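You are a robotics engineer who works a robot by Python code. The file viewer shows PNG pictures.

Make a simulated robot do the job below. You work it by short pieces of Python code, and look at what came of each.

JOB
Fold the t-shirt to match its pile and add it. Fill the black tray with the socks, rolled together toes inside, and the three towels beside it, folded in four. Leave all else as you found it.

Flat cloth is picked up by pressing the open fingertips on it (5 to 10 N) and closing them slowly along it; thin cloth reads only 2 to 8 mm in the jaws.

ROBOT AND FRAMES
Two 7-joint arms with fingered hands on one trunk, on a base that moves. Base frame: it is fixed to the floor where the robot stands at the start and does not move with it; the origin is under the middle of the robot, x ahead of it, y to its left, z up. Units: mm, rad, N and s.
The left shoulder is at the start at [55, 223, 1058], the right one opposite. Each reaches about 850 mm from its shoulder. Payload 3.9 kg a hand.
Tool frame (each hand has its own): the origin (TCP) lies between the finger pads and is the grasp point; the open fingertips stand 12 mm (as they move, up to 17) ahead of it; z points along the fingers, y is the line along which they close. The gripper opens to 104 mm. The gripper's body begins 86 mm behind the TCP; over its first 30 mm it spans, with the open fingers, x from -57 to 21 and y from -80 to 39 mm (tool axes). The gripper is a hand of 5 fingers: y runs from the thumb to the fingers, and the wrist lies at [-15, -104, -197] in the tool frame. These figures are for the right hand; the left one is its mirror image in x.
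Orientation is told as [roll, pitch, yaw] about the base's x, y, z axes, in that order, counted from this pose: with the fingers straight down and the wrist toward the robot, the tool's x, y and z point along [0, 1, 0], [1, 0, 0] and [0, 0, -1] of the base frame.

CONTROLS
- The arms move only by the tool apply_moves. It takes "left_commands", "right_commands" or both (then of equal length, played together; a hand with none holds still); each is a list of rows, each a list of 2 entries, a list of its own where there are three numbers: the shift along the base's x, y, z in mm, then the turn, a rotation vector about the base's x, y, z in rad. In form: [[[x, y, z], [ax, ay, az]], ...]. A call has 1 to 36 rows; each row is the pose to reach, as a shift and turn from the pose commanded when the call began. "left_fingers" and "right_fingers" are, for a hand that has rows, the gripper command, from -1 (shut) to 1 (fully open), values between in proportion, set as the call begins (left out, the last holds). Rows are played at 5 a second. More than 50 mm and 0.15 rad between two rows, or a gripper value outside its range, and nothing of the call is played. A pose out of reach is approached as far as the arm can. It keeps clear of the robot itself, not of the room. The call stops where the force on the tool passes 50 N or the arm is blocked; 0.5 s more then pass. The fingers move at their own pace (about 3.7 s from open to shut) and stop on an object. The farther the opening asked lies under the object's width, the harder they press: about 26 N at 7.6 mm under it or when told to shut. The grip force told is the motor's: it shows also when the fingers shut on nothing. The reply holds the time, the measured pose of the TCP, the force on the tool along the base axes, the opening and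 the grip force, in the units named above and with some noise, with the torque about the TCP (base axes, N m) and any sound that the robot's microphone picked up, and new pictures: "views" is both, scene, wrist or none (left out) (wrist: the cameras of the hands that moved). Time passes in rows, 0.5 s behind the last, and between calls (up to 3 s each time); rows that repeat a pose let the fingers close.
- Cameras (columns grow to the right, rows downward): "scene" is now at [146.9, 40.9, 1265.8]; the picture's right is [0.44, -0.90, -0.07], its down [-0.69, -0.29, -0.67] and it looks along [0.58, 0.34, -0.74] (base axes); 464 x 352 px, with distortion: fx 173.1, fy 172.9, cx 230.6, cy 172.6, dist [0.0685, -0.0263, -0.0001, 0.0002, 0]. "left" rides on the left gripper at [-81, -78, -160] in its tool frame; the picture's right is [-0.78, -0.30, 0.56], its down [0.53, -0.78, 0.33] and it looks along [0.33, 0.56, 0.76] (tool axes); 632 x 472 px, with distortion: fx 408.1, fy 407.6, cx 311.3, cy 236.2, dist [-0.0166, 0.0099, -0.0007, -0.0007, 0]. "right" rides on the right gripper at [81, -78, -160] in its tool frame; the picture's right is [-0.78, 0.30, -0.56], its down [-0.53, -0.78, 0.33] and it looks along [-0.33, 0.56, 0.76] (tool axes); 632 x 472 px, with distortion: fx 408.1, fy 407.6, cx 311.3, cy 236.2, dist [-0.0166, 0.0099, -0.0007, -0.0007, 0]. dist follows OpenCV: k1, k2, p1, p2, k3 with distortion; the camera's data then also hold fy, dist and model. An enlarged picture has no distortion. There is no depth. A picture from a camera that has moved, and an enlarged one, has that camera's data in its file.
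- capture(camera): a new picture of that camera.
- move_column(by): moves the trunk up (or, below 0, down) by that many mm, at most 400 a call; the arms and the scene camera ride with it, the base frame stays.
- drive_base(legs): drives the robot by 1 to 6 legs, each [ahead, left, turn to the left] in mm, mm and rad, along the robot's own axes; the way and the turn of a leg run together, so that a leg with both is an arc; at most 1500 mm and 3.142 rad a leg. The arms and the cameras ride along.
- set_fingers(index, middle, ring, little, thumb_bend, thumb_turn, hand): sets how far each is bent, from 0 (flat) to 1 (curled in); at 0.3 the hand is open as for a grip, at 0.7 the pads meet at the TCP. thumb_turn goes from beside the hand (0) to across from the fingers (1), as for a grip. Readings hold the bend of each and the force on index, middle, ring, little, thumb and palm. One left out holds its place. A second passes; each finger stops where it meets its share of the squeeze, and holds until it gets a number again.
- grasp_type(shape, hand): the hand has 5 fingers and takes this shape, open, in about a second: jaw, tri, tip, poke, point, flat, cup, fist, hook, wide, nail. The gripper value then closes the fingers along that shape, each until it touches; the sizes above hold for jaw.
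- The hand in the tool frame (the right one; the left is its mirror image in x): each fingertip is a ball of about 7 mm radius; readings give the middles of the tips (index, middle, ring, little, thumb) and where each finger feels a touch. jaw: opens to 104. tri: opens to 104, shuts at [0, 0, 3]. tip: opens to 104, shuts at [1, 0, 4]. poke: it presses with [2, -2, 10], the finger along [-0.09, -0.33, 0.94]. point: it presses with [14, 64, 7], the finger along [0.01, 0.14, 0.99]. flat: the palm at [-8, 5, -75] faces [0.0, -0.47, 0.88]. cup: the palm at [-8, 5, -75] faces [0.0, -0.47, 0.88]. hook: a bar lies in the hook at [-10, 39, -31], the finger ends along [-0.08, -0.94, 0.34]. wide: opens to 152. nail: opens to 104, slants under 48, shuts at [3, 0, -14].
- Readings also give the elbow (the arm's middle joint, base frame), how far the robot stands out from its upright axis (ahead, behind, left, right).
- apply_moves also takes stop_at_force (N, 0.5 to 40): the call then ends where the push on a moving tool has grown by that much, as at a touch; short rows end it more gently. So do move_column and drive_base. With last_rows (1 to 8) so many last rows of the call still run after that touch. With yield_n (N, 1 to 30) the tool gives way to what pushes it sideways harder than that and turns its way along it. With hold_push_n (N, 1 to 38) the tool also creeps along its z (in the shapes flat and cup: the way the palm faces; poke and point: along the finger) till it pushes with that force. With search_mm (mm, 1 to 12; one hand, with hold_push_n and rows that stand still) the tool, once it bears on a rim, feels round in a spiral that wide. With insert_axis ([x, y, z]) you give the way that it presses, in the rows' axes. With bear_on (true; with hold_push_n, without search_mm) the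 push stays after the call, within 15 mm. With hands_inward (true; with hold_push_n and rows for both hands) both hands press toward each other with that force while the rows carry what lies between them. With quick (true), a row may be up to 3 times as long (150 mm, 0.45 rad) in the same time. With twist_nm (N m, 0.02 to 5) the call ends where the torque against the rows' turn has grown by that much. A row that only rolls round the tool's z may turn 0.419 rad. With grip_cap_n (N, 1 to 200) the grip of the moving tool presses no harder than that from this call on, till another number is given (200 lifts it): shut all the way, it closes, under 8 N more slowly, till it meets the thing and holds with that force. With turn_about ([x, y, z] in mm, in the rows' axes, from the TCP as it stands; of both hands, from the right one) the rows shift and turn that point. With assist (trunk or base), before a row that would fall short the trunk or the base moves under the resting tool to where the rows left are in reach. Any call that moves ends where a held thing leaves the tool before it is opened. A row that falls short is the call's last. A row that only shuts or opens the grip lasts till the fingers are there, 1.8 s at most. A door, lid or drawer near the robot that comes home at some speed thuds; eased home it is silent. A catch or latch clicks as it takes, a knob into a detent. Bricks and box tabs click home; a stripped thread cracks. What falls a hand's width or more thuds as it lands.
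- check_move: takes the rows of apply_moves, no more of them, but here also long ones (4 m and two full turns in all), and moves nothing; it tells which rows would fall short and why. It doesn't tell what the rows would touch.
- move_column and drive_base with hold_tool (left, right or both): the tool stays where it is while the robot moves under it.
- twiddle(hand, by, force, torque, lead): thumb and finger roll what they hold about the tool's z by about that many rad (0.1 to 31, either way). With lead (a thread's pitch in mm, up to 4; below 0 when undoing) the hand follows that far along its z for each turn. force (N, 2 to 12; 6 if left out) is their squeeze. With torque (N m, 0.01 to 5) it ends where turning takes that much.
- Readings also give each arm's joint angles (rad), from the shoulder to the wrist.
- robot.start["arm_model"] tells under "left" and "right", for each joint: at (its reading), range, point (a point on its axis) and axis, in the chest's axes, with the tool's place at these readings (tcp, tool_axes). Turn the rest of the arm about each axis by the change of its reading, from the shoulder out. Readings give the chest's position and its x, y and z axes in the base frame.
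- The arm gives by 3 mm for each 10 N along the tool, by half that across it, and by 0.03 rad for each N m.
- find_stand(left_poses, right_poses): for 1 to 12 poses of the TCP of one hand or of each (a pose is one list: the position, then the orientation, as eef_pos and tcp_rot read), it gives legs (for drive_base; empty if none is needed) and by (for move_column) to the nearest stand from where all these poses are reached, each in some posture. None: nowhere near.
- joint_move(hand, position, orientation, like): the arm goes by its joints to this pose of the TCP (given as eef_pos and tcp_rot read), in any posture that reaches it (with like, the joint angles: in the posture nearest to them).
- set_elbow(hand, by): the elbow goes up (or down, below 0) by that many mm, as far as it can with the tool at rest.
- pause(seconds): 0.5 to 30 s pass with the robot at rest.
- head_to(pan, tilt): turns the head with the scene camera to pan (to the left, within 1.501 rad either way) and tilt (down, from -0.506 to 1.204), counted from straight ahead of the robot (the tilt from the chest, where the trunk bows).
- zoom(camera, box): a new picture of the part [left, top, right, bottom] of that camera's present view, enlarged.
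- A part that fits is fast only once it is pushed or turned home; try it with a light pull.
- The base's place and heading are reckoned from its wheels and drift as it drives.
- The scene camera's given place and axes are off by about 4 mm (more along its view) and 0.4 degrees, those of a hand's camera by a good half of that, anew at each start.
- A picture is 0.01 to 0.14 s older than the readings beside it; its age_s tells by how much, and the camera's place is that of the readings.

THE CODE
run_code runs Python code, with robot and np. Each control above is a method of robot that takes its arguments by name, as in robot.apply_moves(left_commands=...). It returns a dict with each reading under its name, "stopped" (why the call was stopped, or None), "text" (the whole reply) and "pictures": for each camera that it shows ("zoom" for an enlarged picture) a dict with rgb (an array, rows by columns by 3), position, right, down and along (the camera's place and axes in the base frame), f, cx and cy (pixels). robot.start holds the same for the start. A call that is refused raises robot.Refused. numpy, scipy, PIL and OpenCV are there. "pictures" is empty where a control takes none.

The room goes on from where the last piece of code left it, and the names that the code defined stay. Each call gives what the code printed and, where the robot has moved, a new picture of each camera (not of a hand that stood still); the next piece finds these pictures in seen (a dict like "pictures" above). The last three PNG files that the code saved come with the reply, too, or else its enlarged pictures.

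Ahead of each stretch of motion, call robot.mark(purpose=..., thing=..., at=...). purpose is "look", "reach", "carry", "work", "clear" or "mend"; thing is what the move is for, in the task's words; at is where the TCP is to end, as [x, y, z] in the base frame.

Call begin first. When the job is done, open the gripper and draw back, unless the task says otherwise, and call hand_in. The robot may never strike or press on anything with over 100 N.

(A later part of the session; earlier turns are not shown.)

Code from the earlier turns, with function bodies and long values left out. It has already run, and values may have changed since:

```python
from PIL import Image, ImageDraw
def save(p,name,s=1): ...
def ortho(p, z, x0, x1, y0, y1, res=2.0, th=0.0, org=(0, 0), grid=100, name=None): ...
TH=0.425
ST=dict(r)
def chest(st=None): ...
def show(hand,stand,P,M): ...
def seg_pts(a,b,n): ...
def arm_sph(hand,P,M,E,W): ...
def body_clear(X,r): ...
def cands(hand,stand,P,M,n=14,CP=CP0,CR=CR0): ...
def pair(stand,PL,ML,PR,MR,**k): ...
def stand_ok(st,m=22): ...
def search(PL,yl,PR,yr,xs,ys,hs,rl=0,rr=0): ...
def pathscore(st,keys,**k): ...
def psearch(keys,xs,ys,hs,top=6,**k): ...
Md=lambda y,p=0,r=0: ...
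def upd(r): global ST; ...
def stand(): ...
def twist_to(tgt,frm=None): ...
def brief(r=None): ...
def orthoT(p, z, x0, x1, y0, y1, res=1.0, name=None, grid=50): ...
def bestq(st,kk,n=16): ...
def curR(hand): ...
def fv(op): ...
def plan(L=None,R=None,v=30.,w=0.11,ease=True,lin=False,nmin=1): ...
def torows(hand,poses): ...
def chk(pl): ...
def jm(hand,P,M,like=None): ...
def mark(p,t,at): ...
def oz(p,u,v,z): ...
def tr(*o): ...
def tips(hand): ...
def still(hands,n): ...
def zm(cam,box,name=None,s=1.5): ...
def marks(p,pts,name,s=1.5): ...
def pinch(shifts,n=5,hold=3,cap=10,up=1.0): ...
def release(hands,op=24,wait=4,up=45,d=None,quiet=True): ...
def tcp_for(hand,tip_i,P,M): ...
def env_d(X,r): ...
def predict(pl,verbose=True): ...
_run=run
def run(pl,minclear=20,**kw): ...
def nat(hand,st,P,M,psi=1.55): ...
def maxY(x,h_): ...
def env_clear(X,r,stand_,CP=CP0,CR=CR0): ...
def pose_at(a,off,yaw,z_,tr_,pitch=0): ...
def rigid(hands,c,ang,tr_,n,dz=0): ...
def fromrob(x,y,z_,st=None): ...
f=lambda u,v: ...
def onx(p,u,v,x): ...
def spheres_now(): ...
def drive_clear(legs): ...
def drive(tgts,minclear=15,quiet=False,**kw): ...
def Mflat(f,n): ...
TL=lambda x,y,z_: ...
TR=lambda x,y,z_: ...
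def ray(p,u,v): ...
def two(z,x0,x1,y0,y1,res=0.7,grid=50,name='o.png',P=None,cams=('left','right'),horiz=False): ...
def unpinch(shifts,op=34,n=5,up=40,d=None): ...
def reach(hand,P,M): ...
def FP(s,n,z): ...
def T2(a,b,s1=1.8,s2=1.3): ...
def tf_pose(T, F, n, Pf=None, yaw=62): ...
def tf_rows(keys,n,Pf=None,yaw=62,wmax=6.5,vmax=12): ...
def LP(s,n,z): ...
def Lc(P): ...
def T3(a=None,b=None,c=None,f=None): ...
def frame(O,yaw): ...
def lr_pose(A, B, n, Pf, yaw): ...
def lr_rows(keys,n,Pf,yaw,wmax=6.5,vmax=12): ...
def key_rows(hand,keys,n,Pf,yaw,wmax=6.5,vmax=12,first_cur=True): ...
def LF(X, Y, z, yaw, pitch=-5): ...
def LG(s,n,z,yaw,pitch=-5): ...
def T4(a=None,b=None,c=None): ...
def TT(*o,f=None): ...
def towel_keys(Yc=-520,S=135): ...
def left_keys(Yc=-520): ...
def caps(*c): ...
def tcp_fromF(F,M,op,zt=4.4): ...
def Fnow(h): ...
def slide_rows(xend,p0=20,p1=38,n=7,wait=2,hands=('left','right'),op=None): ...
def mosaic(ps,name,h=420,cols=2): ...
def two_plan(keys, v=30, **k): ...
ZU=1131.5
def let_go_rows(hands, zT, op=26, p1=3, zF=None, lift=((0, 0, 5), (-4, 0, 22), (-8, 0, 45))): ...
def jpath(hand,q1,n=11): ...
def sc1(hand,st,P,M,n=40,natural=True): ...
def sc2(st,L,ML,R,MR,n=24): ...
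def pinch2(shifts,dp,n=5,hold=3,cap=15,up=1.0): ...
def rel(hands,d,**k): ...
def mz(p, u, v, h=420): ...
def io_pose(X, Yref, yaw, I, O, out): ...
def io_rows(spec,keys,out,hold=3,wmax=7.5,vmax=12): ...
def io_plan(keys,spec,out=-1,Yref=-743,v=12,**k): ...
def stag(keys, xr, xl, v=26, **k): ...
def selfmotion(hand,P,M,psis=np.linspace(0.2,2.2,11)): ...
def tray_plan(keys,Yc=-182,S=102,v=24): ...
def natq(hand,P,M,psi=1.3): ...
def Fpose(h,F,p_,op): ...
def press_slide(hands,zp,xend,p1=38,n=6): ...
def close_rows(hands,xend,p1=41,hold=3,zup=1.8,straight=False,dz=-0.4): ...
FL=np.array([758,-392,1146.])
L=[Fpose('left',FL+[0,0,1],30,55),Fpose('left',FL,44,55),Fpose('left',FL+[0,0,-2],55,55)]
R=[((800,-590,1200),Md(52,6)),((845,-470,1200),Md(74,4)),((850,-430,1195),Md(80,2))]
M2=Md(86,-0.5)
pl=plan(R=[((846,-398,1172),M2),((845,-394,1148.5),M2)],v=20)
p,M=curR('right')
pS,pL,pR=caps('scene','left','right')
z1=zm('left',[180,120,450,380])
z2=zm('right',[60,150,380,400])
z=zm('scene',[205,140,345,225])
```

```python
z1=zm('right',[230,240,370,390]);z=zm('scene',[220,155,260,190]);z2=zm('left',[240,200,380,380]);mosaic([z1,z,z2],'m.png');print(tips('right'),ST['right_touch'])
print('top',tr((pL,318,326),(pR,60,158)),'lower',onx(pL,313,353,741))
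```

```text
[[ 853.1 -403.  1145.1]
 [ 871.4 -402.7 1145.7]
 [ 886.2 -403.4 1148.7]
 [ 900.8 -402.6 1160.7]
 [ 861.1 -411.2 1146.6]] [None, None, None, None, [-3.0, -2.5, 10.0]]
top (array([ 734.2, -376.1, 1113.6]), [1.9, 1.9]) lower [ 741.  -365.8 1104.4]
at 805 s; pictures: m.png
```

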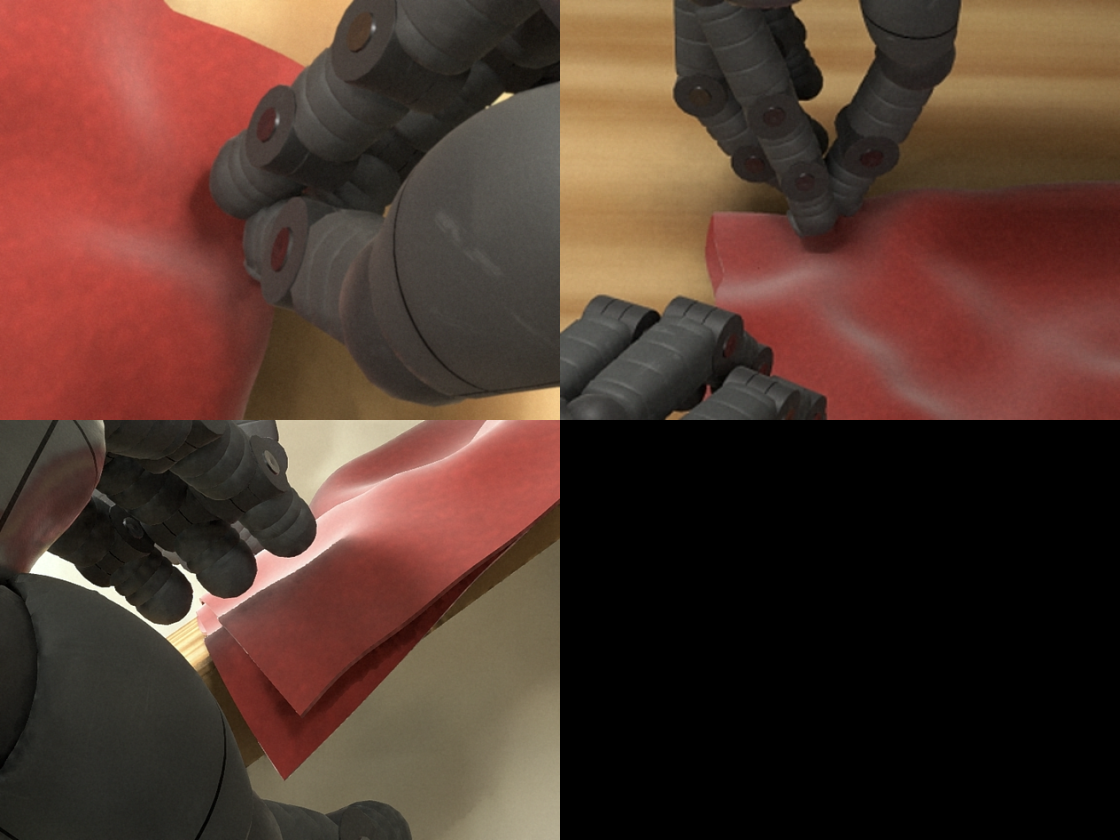

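```python
F=Fnow('left');u=np.array([1,0,0.]);F0=np.array([760,-393,1138.3])
L=[Fpose('left',F0+[0,0,2],52,56),Fpose('left',F0,50,56),Fpose('left',F0+u*5,50,56),Fpose('left',F0+u*10,50,56),Fpose('left',F0+u*14.5,50,56),Fpose('left',F0+u*14.5+[0,0,7],52,56),Fpose('left',F0+u*3+[0,0,8],56,56),Fpose('left',F0+[-4,0,4],60,56)]
p,M=curR('right');R=[(p+[0,0,z_],Md(86,a)) for z_,a in zip((4,10,16,20,22,22,22,22),(-1,0,1,2,3,3,3,3))]
mark('mend','red towel',L[-1][0])
r=run({'left':L,'right':R},rf=30,force=True);print(Fnow('left'))
pS,pL,pR=caps('scene','left','right');z1=zm('left',[180,120,450,380]);z2=zm('right',[60,120,380,400]);z=zm('scene',[210,150,290,215]);mosaic([z1,z2,z],'m.png')
```

```text
["left joints allow a turn about the tool's z of: [3.665, -1.745]", "right joints allow a turn about the tool's z of: [2.793, -0.175]", 'stops so far: 2, the hardest at 82 N']
L [ 737.2 -382.2 1113.7] ypr [-30.  60.   0.] F [ 0.5 -0.3  0.4] open 55.9 grip 0.0 ff [0.1, 0.0, 0.1, 0.0, 0.0, 0.1] q [ 0.8   0.67 -1.29  2.17 -0.67 -0.84  1.51] elb [ 473.   34. 1097.]
R [ 859.6 -405.  1171.1] ypr [86.  3.  0.] F [-0.1 -0.3  0.1] open 30.7 grip 0.1 ff [0.0, 0.0, 0.0, 0.0, 0.0, 0.0] q [ 1.75  0.24 -1.68  0.78  2.33 -1.26 -1.03] elb [ 596. -659. 1336.]
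stand 266 -377 0.2 chest z 1279.4 t 807.4
[ 755.36 -392.72 1141.6 ]
at 807 s; pictures: scene, right, left, m.png
```

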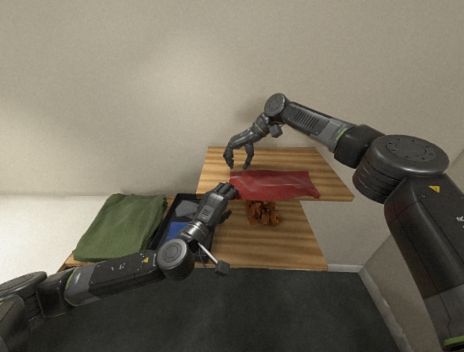

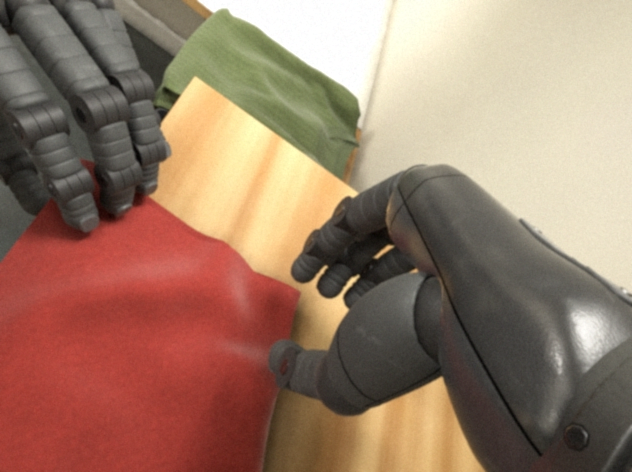

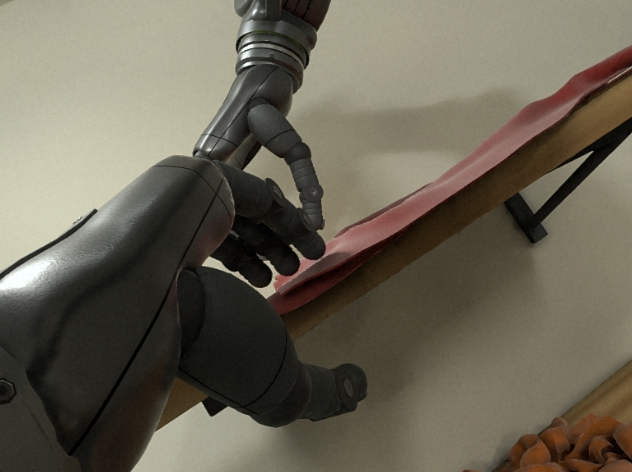

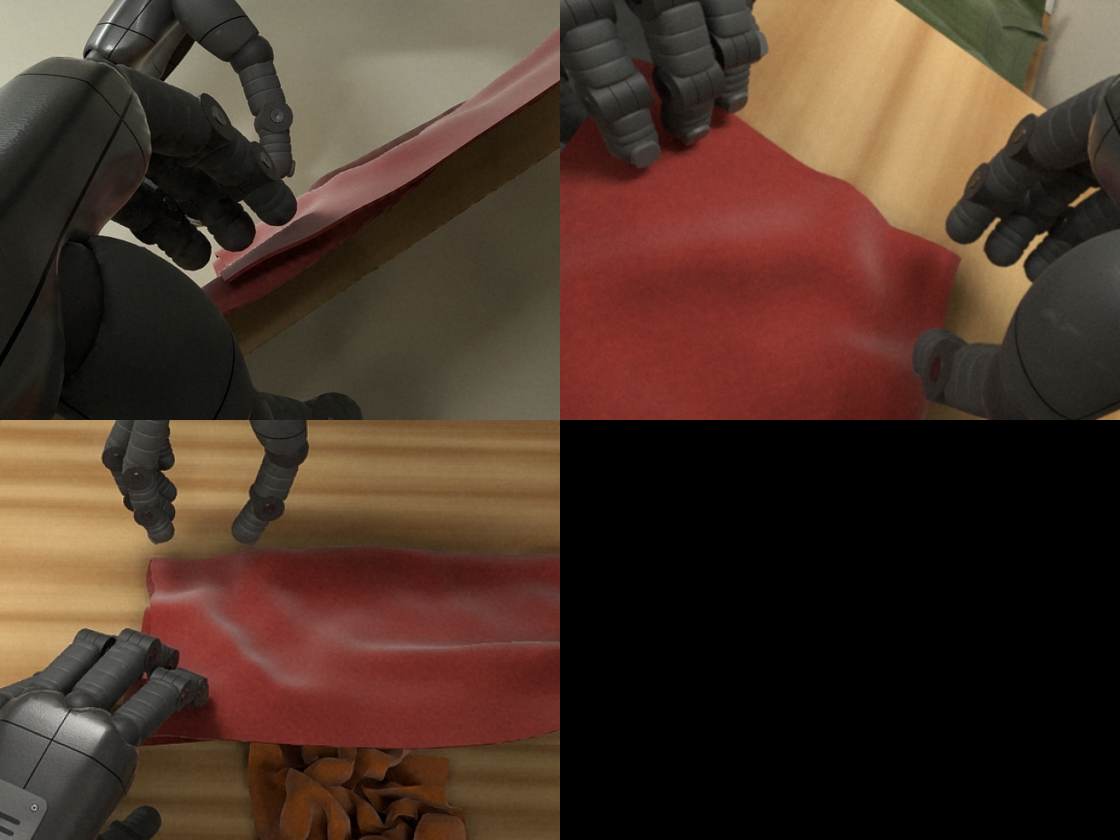

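```python
a=ortho(z,ZU+2,720,900,-520,-340,res=0.3,th=TH,grid=10);b=ortho(pR,ZU+5,720,900,-520,-340,res=0.3,th=TH,grid=10);Image.fromarray(np.hstack([a,b])).save('o.png')
print(tr((pR,300,291),mz(z,150,138)))
```

```text
(array([ 872. , -375.8, 1138.5]), [1.3, 1.3])
at 807 s; pictures: o.png
```

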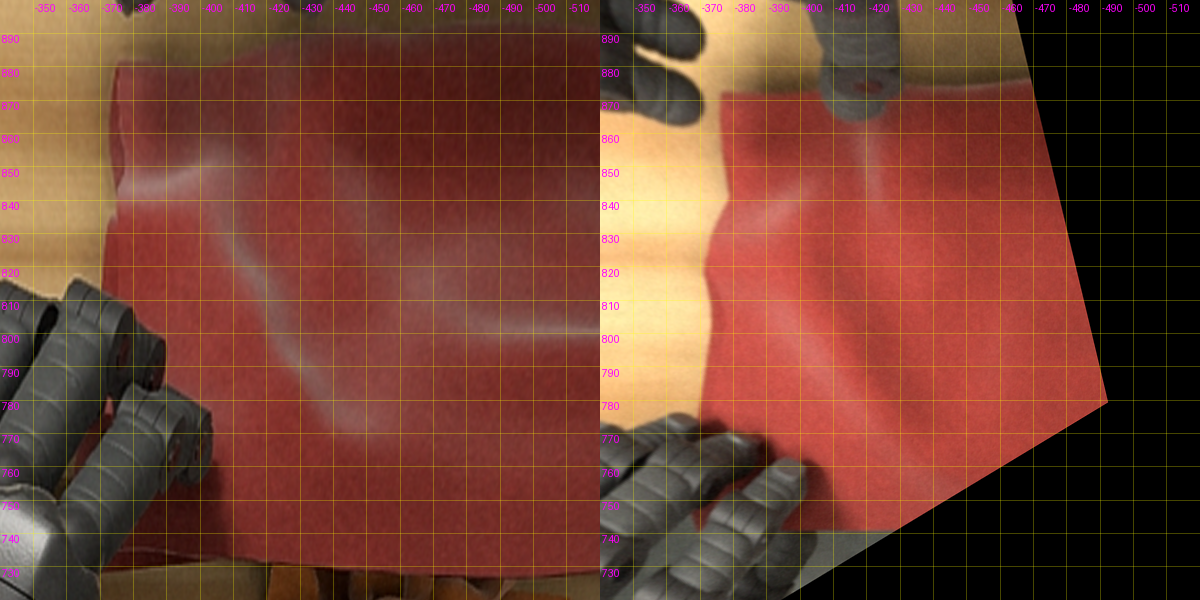

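```python
plL=close_rows(['left'],754,p1=42,zup=2.5,dz=0,straight=True)['left']
M2=Md(86,3);plR=plan(R=[((856,-405,1148.5),M2)],v=6,nmin=6)['right'];plR+=[plR[-1]]*(len(plL)-len(plR))
mark('work','red towel',plL[-1][0])
r=run({'left':plL,'right':plR},lf=0,grip_cap_n=13,force=True,quiet=True)
r=run(still(['right'],4),hold_push_n=5,force=True,quiet=True);print(tips('right'),ST['right_ft_force'])
r=pinch2({'right':-6},{'right':0},cap=13,n=6);print(tips('left'),tips('right'))
pS,pL,pR=caps('scene','left','right');z1=zm('left',[200,170,430,380]);z2=zm('right',[190,220,380,400]);z=zm('scene',[215,150,275,205]);mosaic([z1,z2,z],'m.png')
```

```text
[[ 852.  -383.2 1140.7]
 [ 869.4 -384.1 1141. ]
 [ 885.2 -384.8 1145.3]
 [ 901.4 -383.9 1156.5]
 [ 854.1 -428.  1140. ]] [0.2, -0.9, 5.3]
["right joints allow a turn about the tool's z of: [2.967, -0.349]", 'stops so far: 2, the hardest at 82 N']
L [ 746.2 -389.3 1144. ] ypr [-30.  42.  -0.] F [ 0.6 -0.2  1.3] open 0.0 grip 12.7 ff [0.0, 0.1, 0.0, 0.0, 0.0, 0.0] q [ 1.15  0.64 -1.33  2.21  0.05 -1.04  1.25] elb [ 531.   25. 1173.]
R [ 856.2 -410.5 1144.4] ypr [86.  3.  0.] F [-0.3 -0.3  5.1] open 0.0 grip 13.2 ff [0.1, 0.1, 0.0, 0.1, 0.0, 0.1] q [ 1.73  0.28 -1.72  0.86  2.34 -1.19 -1.04] elb [ 595. -673. 1327.]
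stand 266 -377 0.2 chest z 1279.4 t 815.0
[[ 748.7 -394.  1142.2]
 [ 754.6 -381.7 1142.3]
 [ 759.9 -366.1 1143.2]
 [ 779.2 -358.1 1171.6]
 [ 741.2 -384.5 1134. ]] [[ 848.8 -407.5 1140.5]
 [ 866.4 -407.3 1140.7]
 [ 883.1 -413.  1145.1]
 [ 899.4 -412.9 1156.1]
 [ 855.2 -418.2 1141.2]]
at 819 s; pictures: scene, right, left, m.png
```

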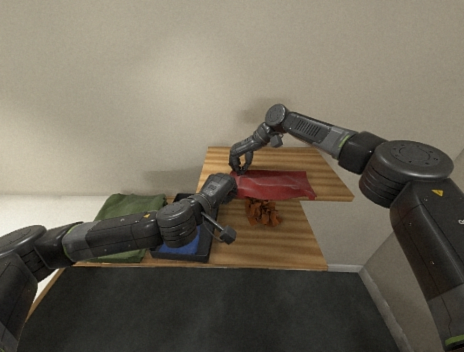

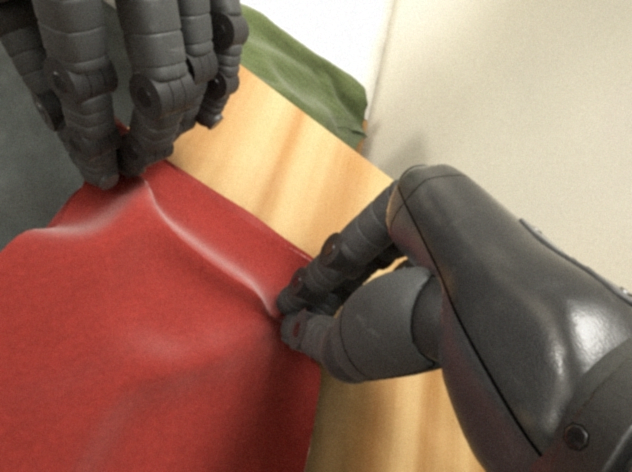

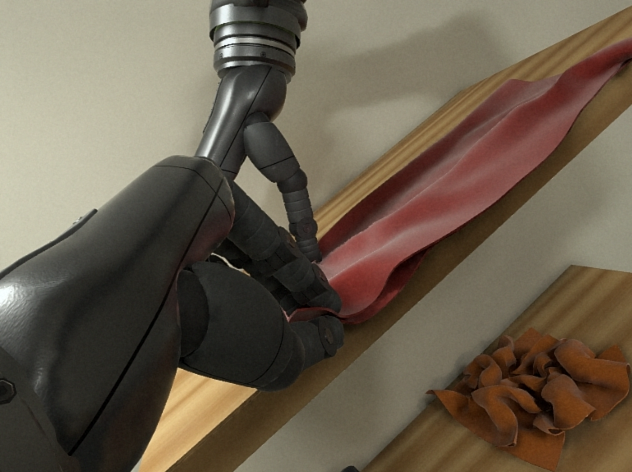

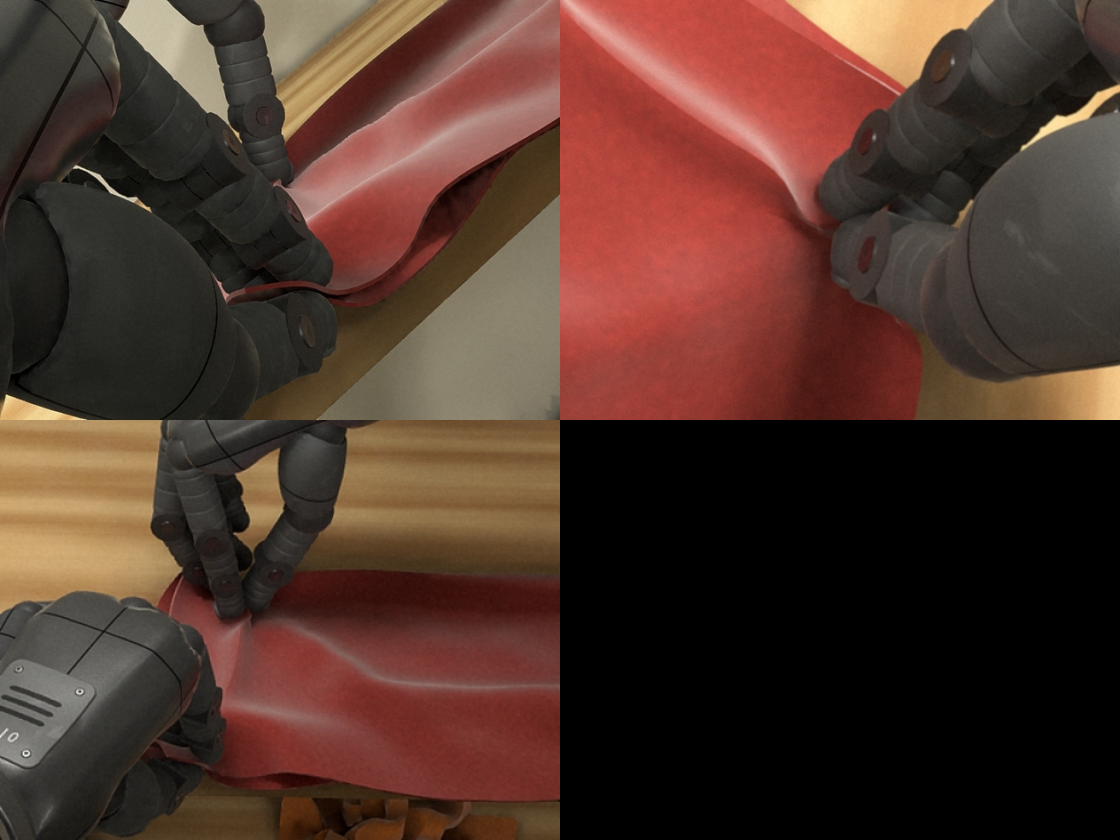

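```python
L=[((749,-393,1180),Md(-30,41)),((753,-410,1290),Md(-32,36)),((754,-395,1422),Md(-32,34))]
R=[((859,-410,1176),Md(85,6)),((863,-415,1277),Md(80,18)),((864,-395,1407),Md(74,30))]
pl=plan(L=L,R=R,v=30);print(len(pl['left']),chk(pl));predict(pl)
mark('work','red towel',R[-1][0])
r=run(pl,minclear=-20)
pS,pL,pR=caps('scene','left','right');z4=zm('scene',[180,70,320,215],'z.png',1.8)
```

```text
11 ['every row is in reach']
pred left {} elbow end [ 565.  -21. 1369.] q [ 1.84  0.48 -1.06  1.82  1.06 -1.26  0.85]
pred right {} elbow end [ 571. -690. 1403.] q [ 1.97  0.33 -1.5   0.76  2.53 -1.13 -0.83]
["left joints allow a turn about the tool's z of: [2.443, -2.793]", "right joints allow a turn about the tool's z of: [2.443, -0.175]", 'stops so far: 2, the hardest at 82 N']
L [ 753.9 -394.9 1421.5] ypr [-32.  34.   0.] F [ 0.4 -0.2 -0.2] open 0.0 grip 13.0 ff [0.0, 0.0, 0.0, 0.0, 0.1, 0.0] q [ 1.83  0.47 -1.05  1.82  1.06 -1.27  0.84] elb [ 564.  -22. 1368.]
R [ 864.  -396.1 1404.4] ypr [74. 30. -0.] F [-0.3 -0.2 -0.8] open 0.0 grip 12.5 ff [0.1, 0.1, 0.0, 0.1, 0.1, 0.0] q [ 1.93  0.34 -1.39  0.79  2.42 -1.15 -0.8 ] elb [ 573. -692. 1394.]
stand 266 -377 0.2 chest z 1279.4 t 826.6
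at 828 s; pictures: scene, right, left, z.png
```

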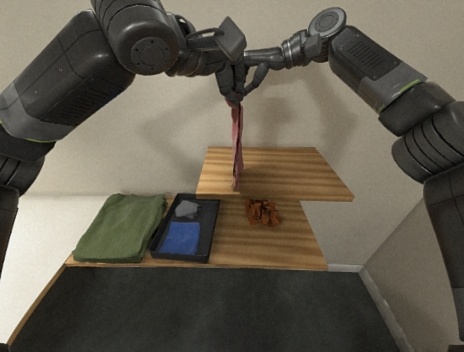

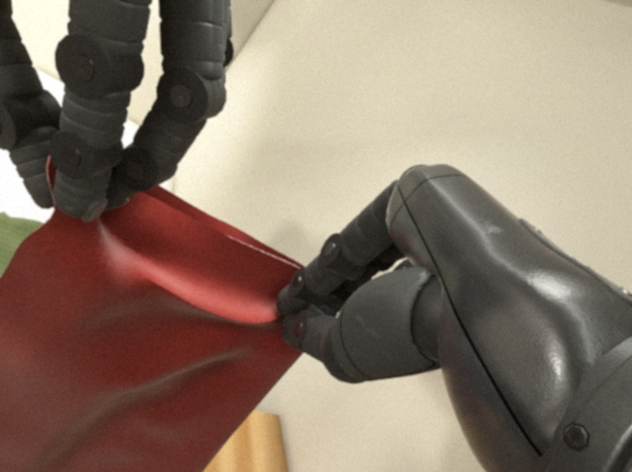

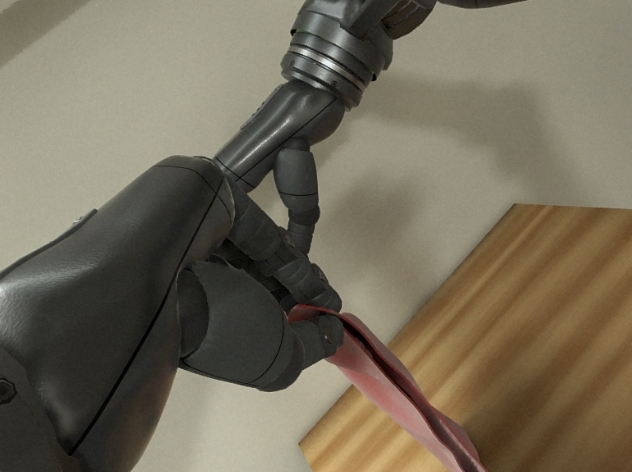

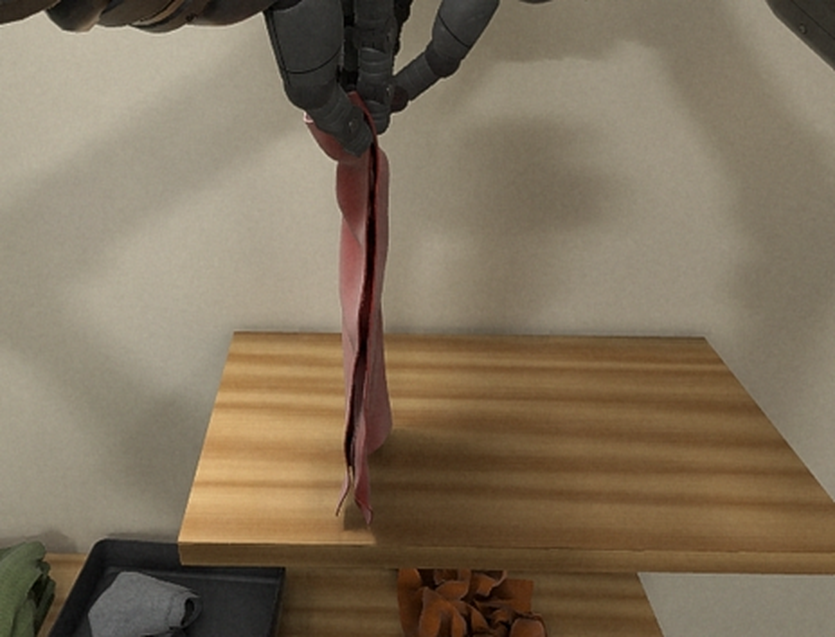

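```python
K=[(-420,1403,(76,28),(-32,34)),(-490,1364,(78,24),(-32,33)),(-555,1310,(80,18),(-32,32)),(-603,1262,(82,14),(-32,31))]
pl=plan(L=[((754,Y,Z),Md(*l)) for Y,Z,r_,l in K],R=[((864,Y,Z-15),Md(*r_)) for Y,Z,r_,l in K],v=22)
print(len(pl['left']),chk(pl));predict(pl)
mark('work','red towel',pl['right'][-1][0])
r=run(pl,minclear=5)
pS,pL,pR=caps('scene','left','right');z4=zm('scene',[215,115,335,220],'z.png',1.6)
a=ortho(z4,ZU+3,710,920,-640,-420,res=0.35,th=TH,grid=10);b=ortho(pL,ZU+3,710,920,-640,-420,res=0.35,th=TH,grid=10);Image.fromarray(np.hstack([a,b])).save('o.png')
```

```text
14 ['every row is in reach']
pred left {} elbow end [ 605. -193. 1314.] q [ 1.66 -0.05 -1.36  1.59  0.6  -1.23  1.18]
pred right {} elbow end [ 564. -757. 1338.] q [ 1.77  0.55 -1.47  0.63  2.36 -1.56 -1.23]
["left joints allow a turn about the tool's z of: [2.094, -1.047]", "right joints allow a turn about the tool's z of: [3.316, -0.175]", 'stops so far: 2, the hardest at 82 N']
L [ 754.2 -602.9 1261.3] ypr [-32.  31.   0.] F [ 0.6 -0.5 -0.1] open 0.0 grip 13.1 ff [0.1, 0.1, 0.0, 0.0, 0.1, 0.0] q [ 1.72 -0.04 -1.41  1.59  0.63 -1.2   1.24] elb [ 601. -188. 1331.]
R [ 864.  -602.4 1247.3] ypr [82. 14.  0.] F [-0.4 -0.4 -0.2] open 0.0 grip 13.2 ff [0.1, 0.0, 0.0, 0.0, 0.0, 0.1] q [ 1.76  0.54 -1.43  0.63  2.32 -1.58 -1.22] elb [ 564. -753. 1337.]
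stand 266 -377 0.2 chest z 1278.2 t 832.3
at 832 s; pictures: scene, right, left, z.png, o.png
```

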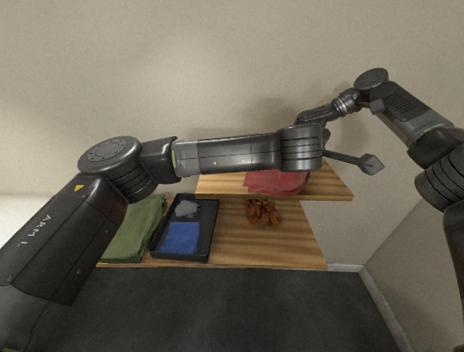

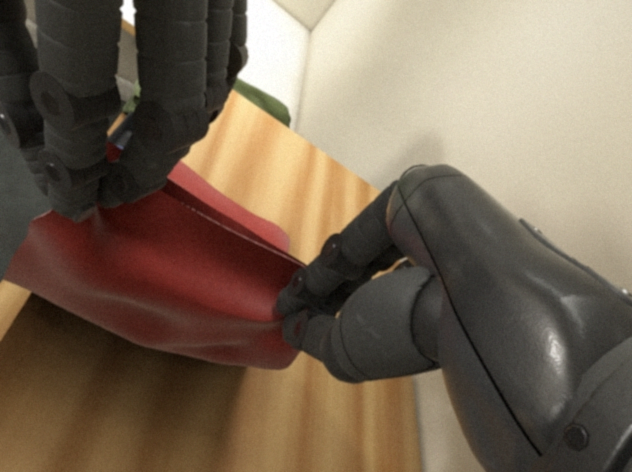

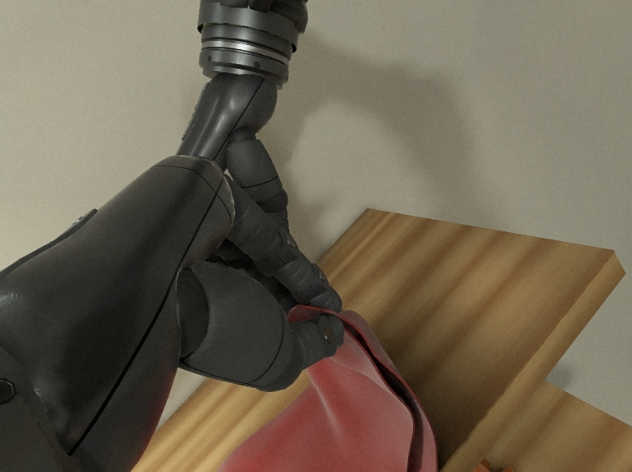

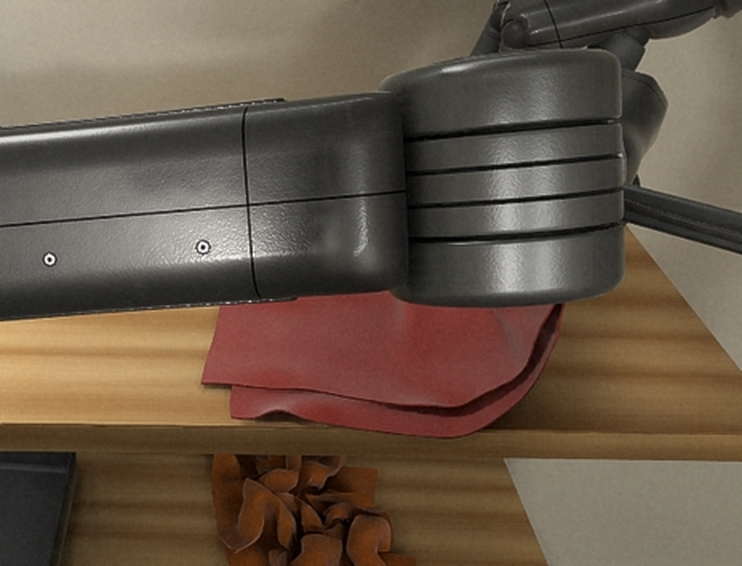

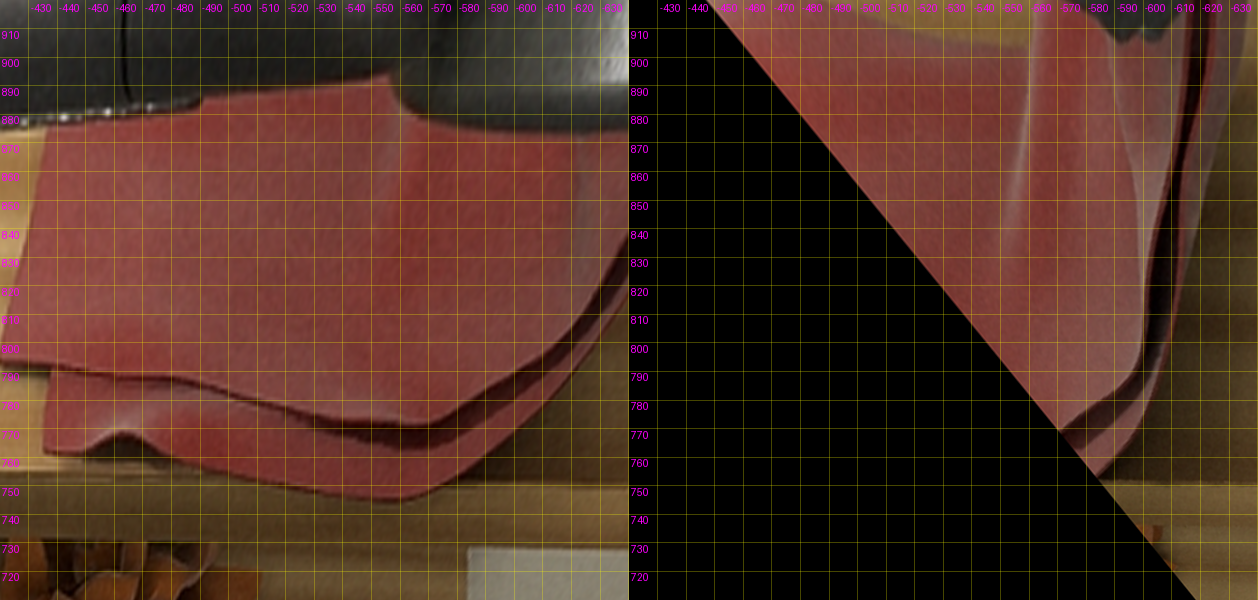

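```python
L=[((752,-655,1215),Md(-46,26)),((749,-700,1168),Md(-58,20)),((748,-712,1156),Md(-60,18))]
R=[((860,-648,1203),Md(80,14)),((857,-688,1162),Md(78,14)),((856,-698,1153),Md(78,14))]
pl=plan(L=L,R=R,v=20);print(len(pl['left']),chk(pl));predict(pl)
mark('mend','red towel',R[-1][0])
r=run(pl,minclear=-10,quiet=True)
pl={}
for h,sg in (('left',1),('right',1)):
    p,M=curR(h);pl[h]=[(p+[0,-d,dz],M) for d,dz in ((3,0),(7,-1),(12,-2),(19,-2),(28,-2),(38,-1),(44,6),(46,22),(46,42))]
print(chk(pl))
r=run(pl,lf=28,rf=28,minclear=-10)
pS,pL,pR=caps('scene','left','right');z4=zm('scene',[225,140,355,225],'z.png',1.6)
```

```text
10 ['every row is in reach']
pred left {} elbow end [ 586. -278. 1287.] q [ 1.59 -0.31 -1.48  1.01  1.21 -0.74  0.41]
pred right {} elbow end [ 541. -805. 1287.] q [ 1.6   0.71 -1.43  0.65  2.33 -1.54 -1.4 ]
['left hand would fall short: row 5, 6, 7, 8, 9 (row 5: joint 2 at its end (1 is at the shoulder); short by 7.0 mm and 0.0 rad; no clear posture reaches the last pose from here; it does with the base 0.0 mm ahead and -100.0 to the left; it does with the tool turned by [-0.157, -0.209, 0.0] rad about the base axes; with assist the robot looks for a place from which the rows are in reach)', 'right hand would fall short: row 9 (row 9: joint 4 at its end (1 is at the shoulder); short by 20.0 mm and 0.0 rad; no clear posture reaches the last pose from here; it does with the base 100.0 mm ahead and 0.0 to the left; it does with the tool turned by [0.052, -0.244, -0.07] rad about the base axes; with assist the robot looks for a place from which the rows are in reach)']
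['left hand would fall short: row 5, 6, 7, 8, 9 (row 5: joint 2 at its end (1 is at the shoulder); short by 7.0 mm and 0.0 rad; no clear posture reaches the last pose from here; it does with the base 0.0 mm ahead and -100.0 to the left; it does with the tool turned by [-0.157, -0.209, 0.0] rad about the base axes; with assist the robot looks for a place from which the rows are in reach)', 'right hand would fall short: row 9 (row 9: joint 4 at its end (1 is at the shoulder); short by 20.0 mm and 0.0 rad; no clear posture reaches the last pose from here; it does with the base 100.0 mm ahead and 0.0 to the left; it does with the tool turned by [0.052, -0.244, -0.07] rad about the base axes; with assist the robot looks for a place from which the rows are in reach)']
Traceback (most recent call last):
  File "code297", line 10, in <module>
    r=run(pl,lf=28,rf=28,minclear=-10)
  File "code56", line 32, in run
    return _run(pl,**kw)
  File "code18", line 44, in run
    print(c_); raise RuntimeError('would fall short')
               ^^^^^^^^^^^^^^^^^^^^^^^^^^^^^^^^^^^^^^
RuntimeError: would fall short
at 835 s; pictures: scene, right, left
```

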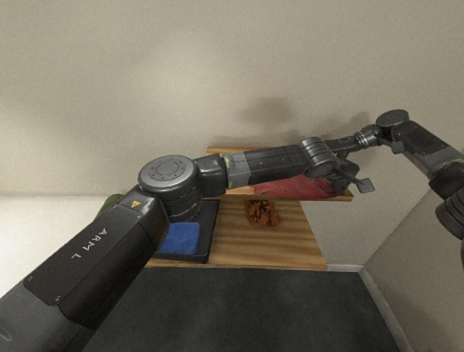

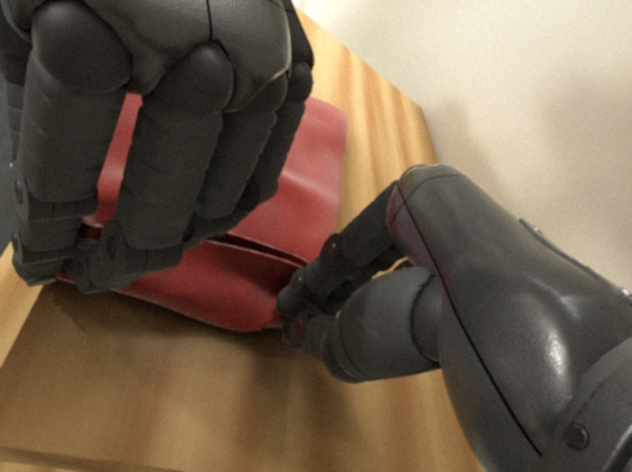

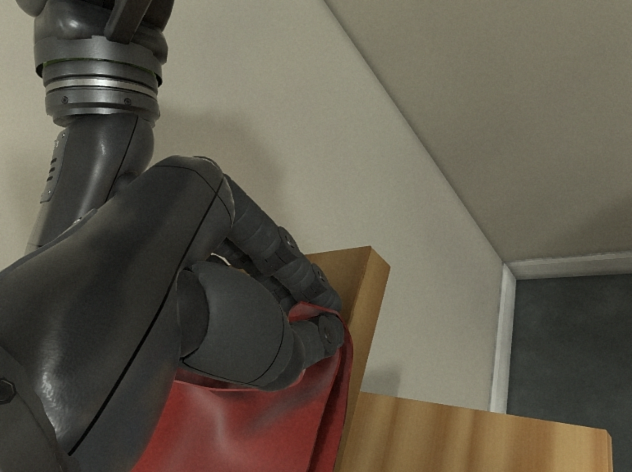

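```python
import inspect
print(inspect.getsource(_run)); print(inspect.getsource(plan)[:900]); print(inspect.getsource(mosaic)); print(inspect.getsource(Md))
ps=caps('scene','left','right')
for h in ('left','right'): print(h,curR(h)[0].round(1),ST[h+'_opening'],ST[h+'_joint angles'])
save(ps[0],'a.png',2.5); mosaic(ps[1:],'b.png')
```

```text
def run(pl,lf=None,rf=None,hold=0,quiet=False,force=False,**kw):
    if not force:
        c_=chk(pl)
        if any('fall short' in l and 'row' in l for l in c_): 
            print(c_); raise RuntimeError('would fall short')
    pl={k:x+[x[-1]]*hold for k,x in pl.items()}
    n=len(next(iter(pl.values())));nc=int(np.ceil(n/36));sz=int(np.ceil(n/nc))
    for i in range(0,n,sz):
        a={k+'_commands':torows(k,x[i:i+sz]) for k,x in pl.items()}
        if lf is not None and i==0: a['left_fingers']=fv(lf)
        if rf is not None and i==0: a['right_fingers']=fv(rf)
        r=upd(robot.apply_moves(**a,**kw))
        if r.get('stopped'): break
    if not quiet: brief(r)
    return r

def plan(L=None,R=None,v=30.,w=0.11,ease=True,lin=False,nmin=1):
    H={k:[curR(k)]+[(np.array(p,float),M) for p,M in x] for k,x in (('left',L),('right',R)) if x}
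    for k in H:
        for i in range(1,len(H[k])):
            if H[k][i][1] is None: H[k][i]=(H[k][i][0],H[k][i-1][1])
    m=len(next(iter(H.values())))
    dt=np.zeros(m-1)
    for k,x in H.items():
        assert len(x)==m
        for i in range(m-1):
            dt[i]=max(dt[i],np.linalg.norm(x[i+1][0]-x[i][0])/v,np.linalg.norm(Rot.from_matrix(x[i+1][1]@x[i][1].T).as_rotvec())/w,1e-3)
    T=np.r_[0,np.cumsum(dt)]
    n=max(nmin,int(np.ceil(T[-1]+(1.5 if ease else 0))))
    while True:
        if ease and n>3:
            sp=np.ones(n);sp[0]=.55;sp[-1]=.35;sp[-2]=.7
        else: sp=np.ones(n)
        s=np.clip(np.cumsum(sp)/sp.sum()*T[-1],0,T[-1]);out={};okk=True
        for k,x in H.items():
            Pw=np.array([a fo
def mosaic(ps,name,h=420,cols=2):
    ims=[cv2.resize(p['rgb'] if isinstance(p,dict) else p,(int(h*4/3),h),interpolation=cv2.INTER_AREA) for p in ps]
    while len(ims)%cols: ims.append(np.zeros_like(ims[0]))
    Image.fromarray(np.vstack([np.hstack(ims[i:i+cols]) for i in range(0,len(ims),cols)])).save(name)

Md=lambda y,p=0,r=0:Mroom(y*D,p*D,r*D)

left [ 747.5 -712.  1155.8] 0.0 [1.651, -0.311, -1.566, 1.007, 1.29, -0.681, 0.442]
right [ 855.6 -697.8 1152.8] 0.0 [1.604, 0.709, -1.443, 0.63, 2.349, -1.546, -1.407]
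at 835 s; pictures: a.png, b.png
```

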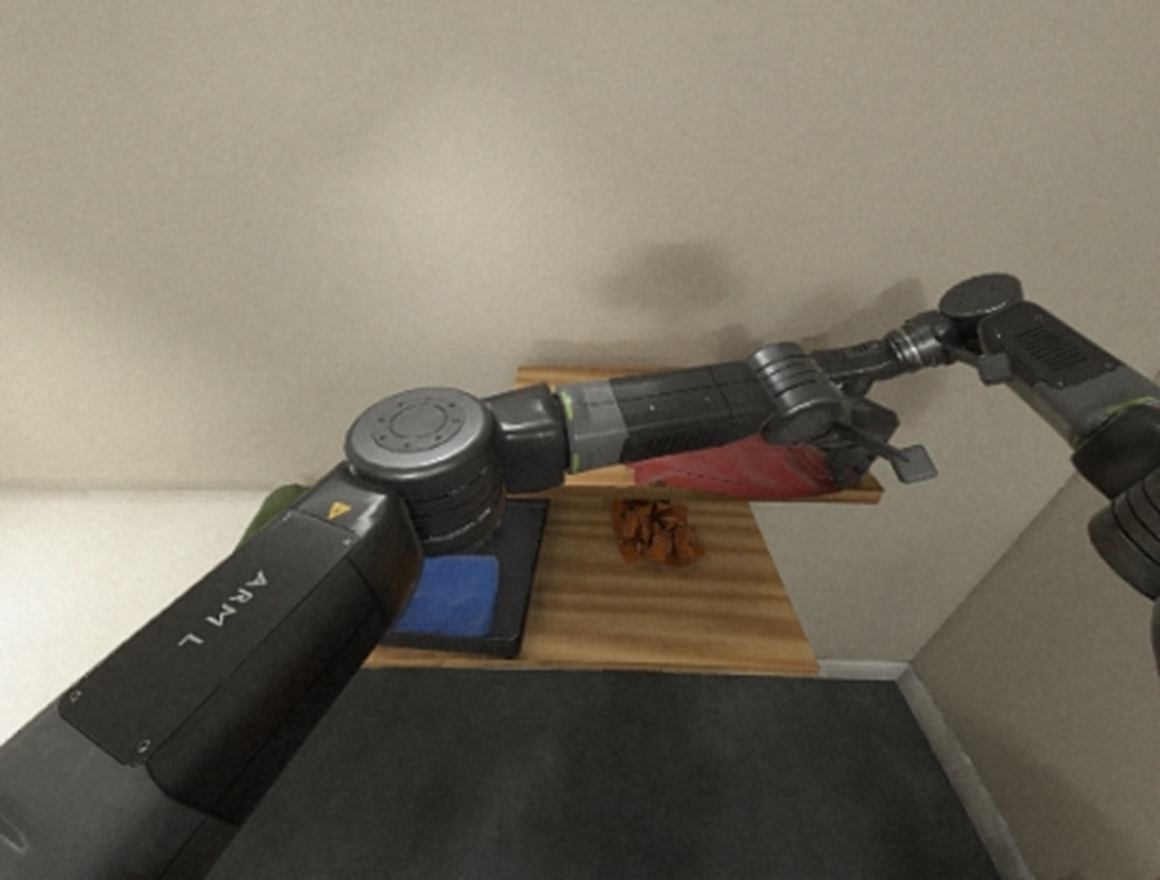

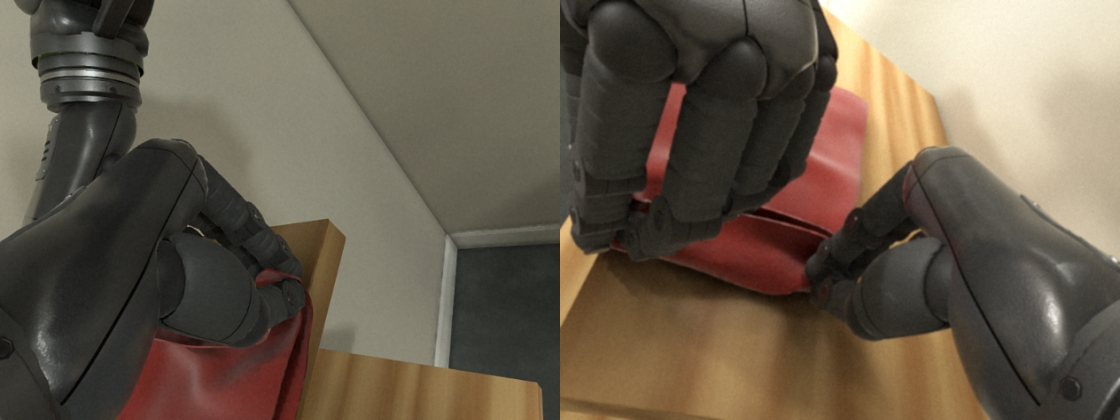

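```python
pl={}
pL,ML=curR('left');pR,MR=curR('right')
yL=ML[:,1].copy();yL[2]=0;yL/=np.linalg.norm(yL);yR=MR[:,1].copy();yR[2]=0;yR/=np.linalg.norm(yR)
n=5
pl['left']=[(pL+yL*16*(i+1)/n+np.array([0,0,-2.*(i+1)/n]),Md(-60,18-10*(i+1)/n)) for i in range(n)]
pl['right']=[(pR-yR*20*(i+1)/n,Md(78,14-8*(i+1)/n)) for i in range(n)]
eL,eR=pl['left'][-1],pl['right'][-1]
for dL,dR in (((0,0,7),(0,0,7)),((0,6,22),(-4,6,22)),((0,20,42),(-10,18,42))):
    pl['left'].append((eL[0]+np.array(dL),eL[1]));pl['right'].append((eR[0]+np.array(dR),eR[1]))
print(chk(pl));predict(pl)
```

```text
['left hand would fall short: row 4, 5, 6, 7, 8 (row 4: joint 2 at its end (1 is at the shoulder); short by 6.0 mm and 0.07 rad; no clear posture reaches the last pose from here; it does with the base 100.0 mm ahead and 0.0 to the left; it does with the tool turned by [0.035, -0.262, 0.017] rad about the base axes; with assist the robot looks for a place from which the rows are in reach)']
pred left {} elbow end [ 571. -298. 1345.] q [ 1.79 -0.37 -1.57  0.83  1.62 -0.84  0.21]
pred right {} elbow end [ 534. -812. 1320.] q [ 1.73  0.74 -1.51  0.76  2.25 -1.56 -1.26]
at 835 s; pictures: scene
```

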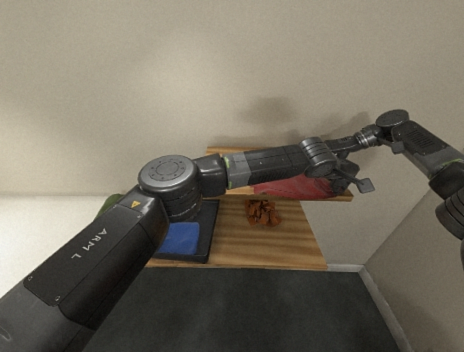

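```python
pl['left']=[(pL+yL*15*(i+1)/n+np.array([0,0,-3.*(i+1)/n]),Md(-60,18+2*(i+1)/n)) for i in range(n)]
eL=pl['left'][-1]
for dL,pp in (((0,0,7),21),((0,8,22),22),((0,24,42),22)):
    pl['left'].append((eL[0]+np.array(dL),Md(-60,pp)))
c=chk(pl);print(c)
if not any('fall short' in l and 'row' in l for l in c):
    mark('clear','red towel',(755,-700,1195))
    run(pl,lf=28,rf=30)
    ps=caps('scene','left','right');mosaic(ps[1:],'b.png')
```

```text
['every row is in reach']
["left joints allow a turn about the tool's z of: [0.698, -0.698]", "right joints allow a turn about the tool's z of: [3.491, -0.175]", 'stops so far: 2, the hardest at 82 N']
L [ 755.3 -700.4 1195.6] ypr [-60.  22.   0.] F [0.4 0.4 0. ] open 27.4 grip 0.0 ff [0.0, 0.0, 0.0, 0.0, 0.1, 0.1] q [ 1.7  -0.25 -1.54  1.07  1.29 -0.66  0.46] elb [ 588. -255. 1321.]
R [ 841.  -699.4 1195. ] ypr [78.  6. -1.] F [-0.4 -0.2 -0.2] open 31.8 grip 0.1 ff [0.0, 0.0, 0.0, 0.0, 0.0, 0.1] q [ 1.72  0.75 -1.47  0.78  2.23 -1.56 -1.25] elb [ 528. -810. 1319.]
stand 266 -377 0.2 chest z 1278.6 t 836.9
at 837 s; pictures: scene, right, left, b.png
```

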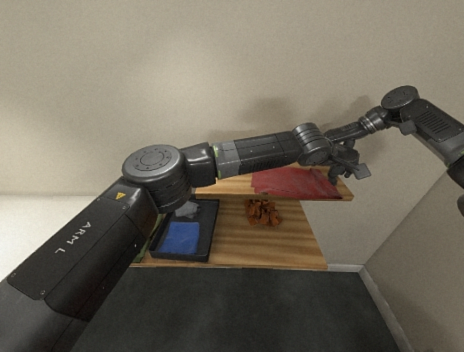

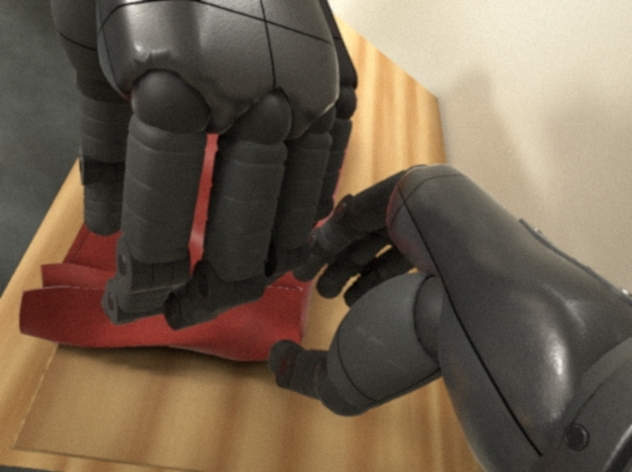

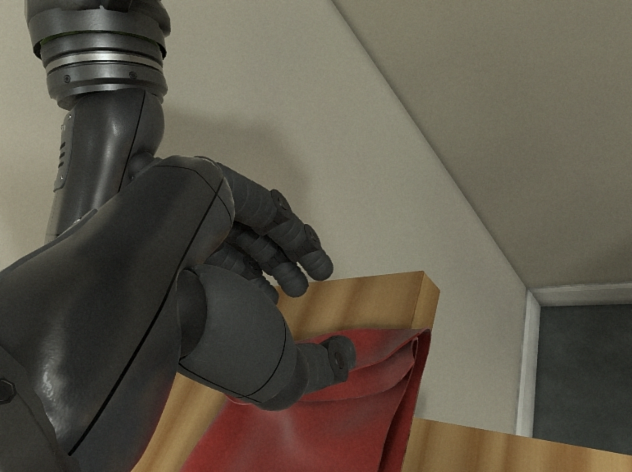

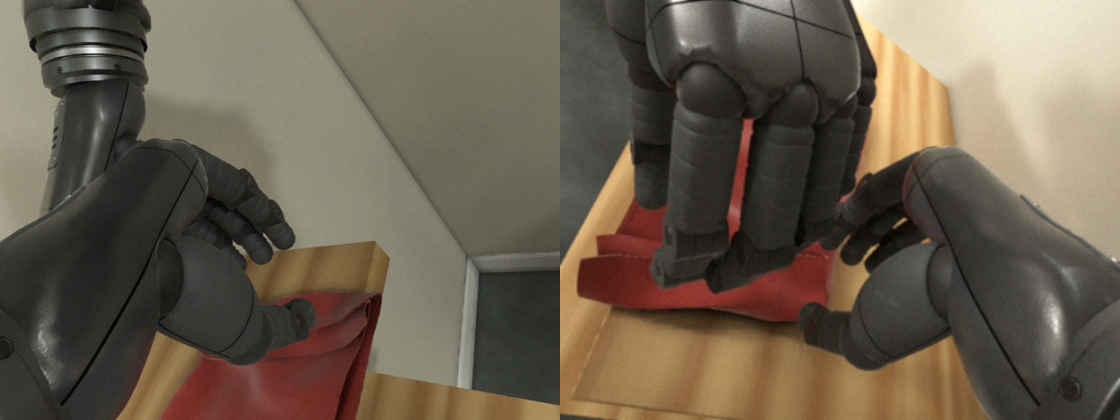

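```python
z1=zm('right',[0,220,340,400],'a.png',1.6)
z2=zm('left',[170,290,450,472],'b.png',1.6)
z3=zm('scene',[240,150,360,210],'c.png',2.0)
```

```text
at 837 s; pictures: a.png, b.png, c.png
```

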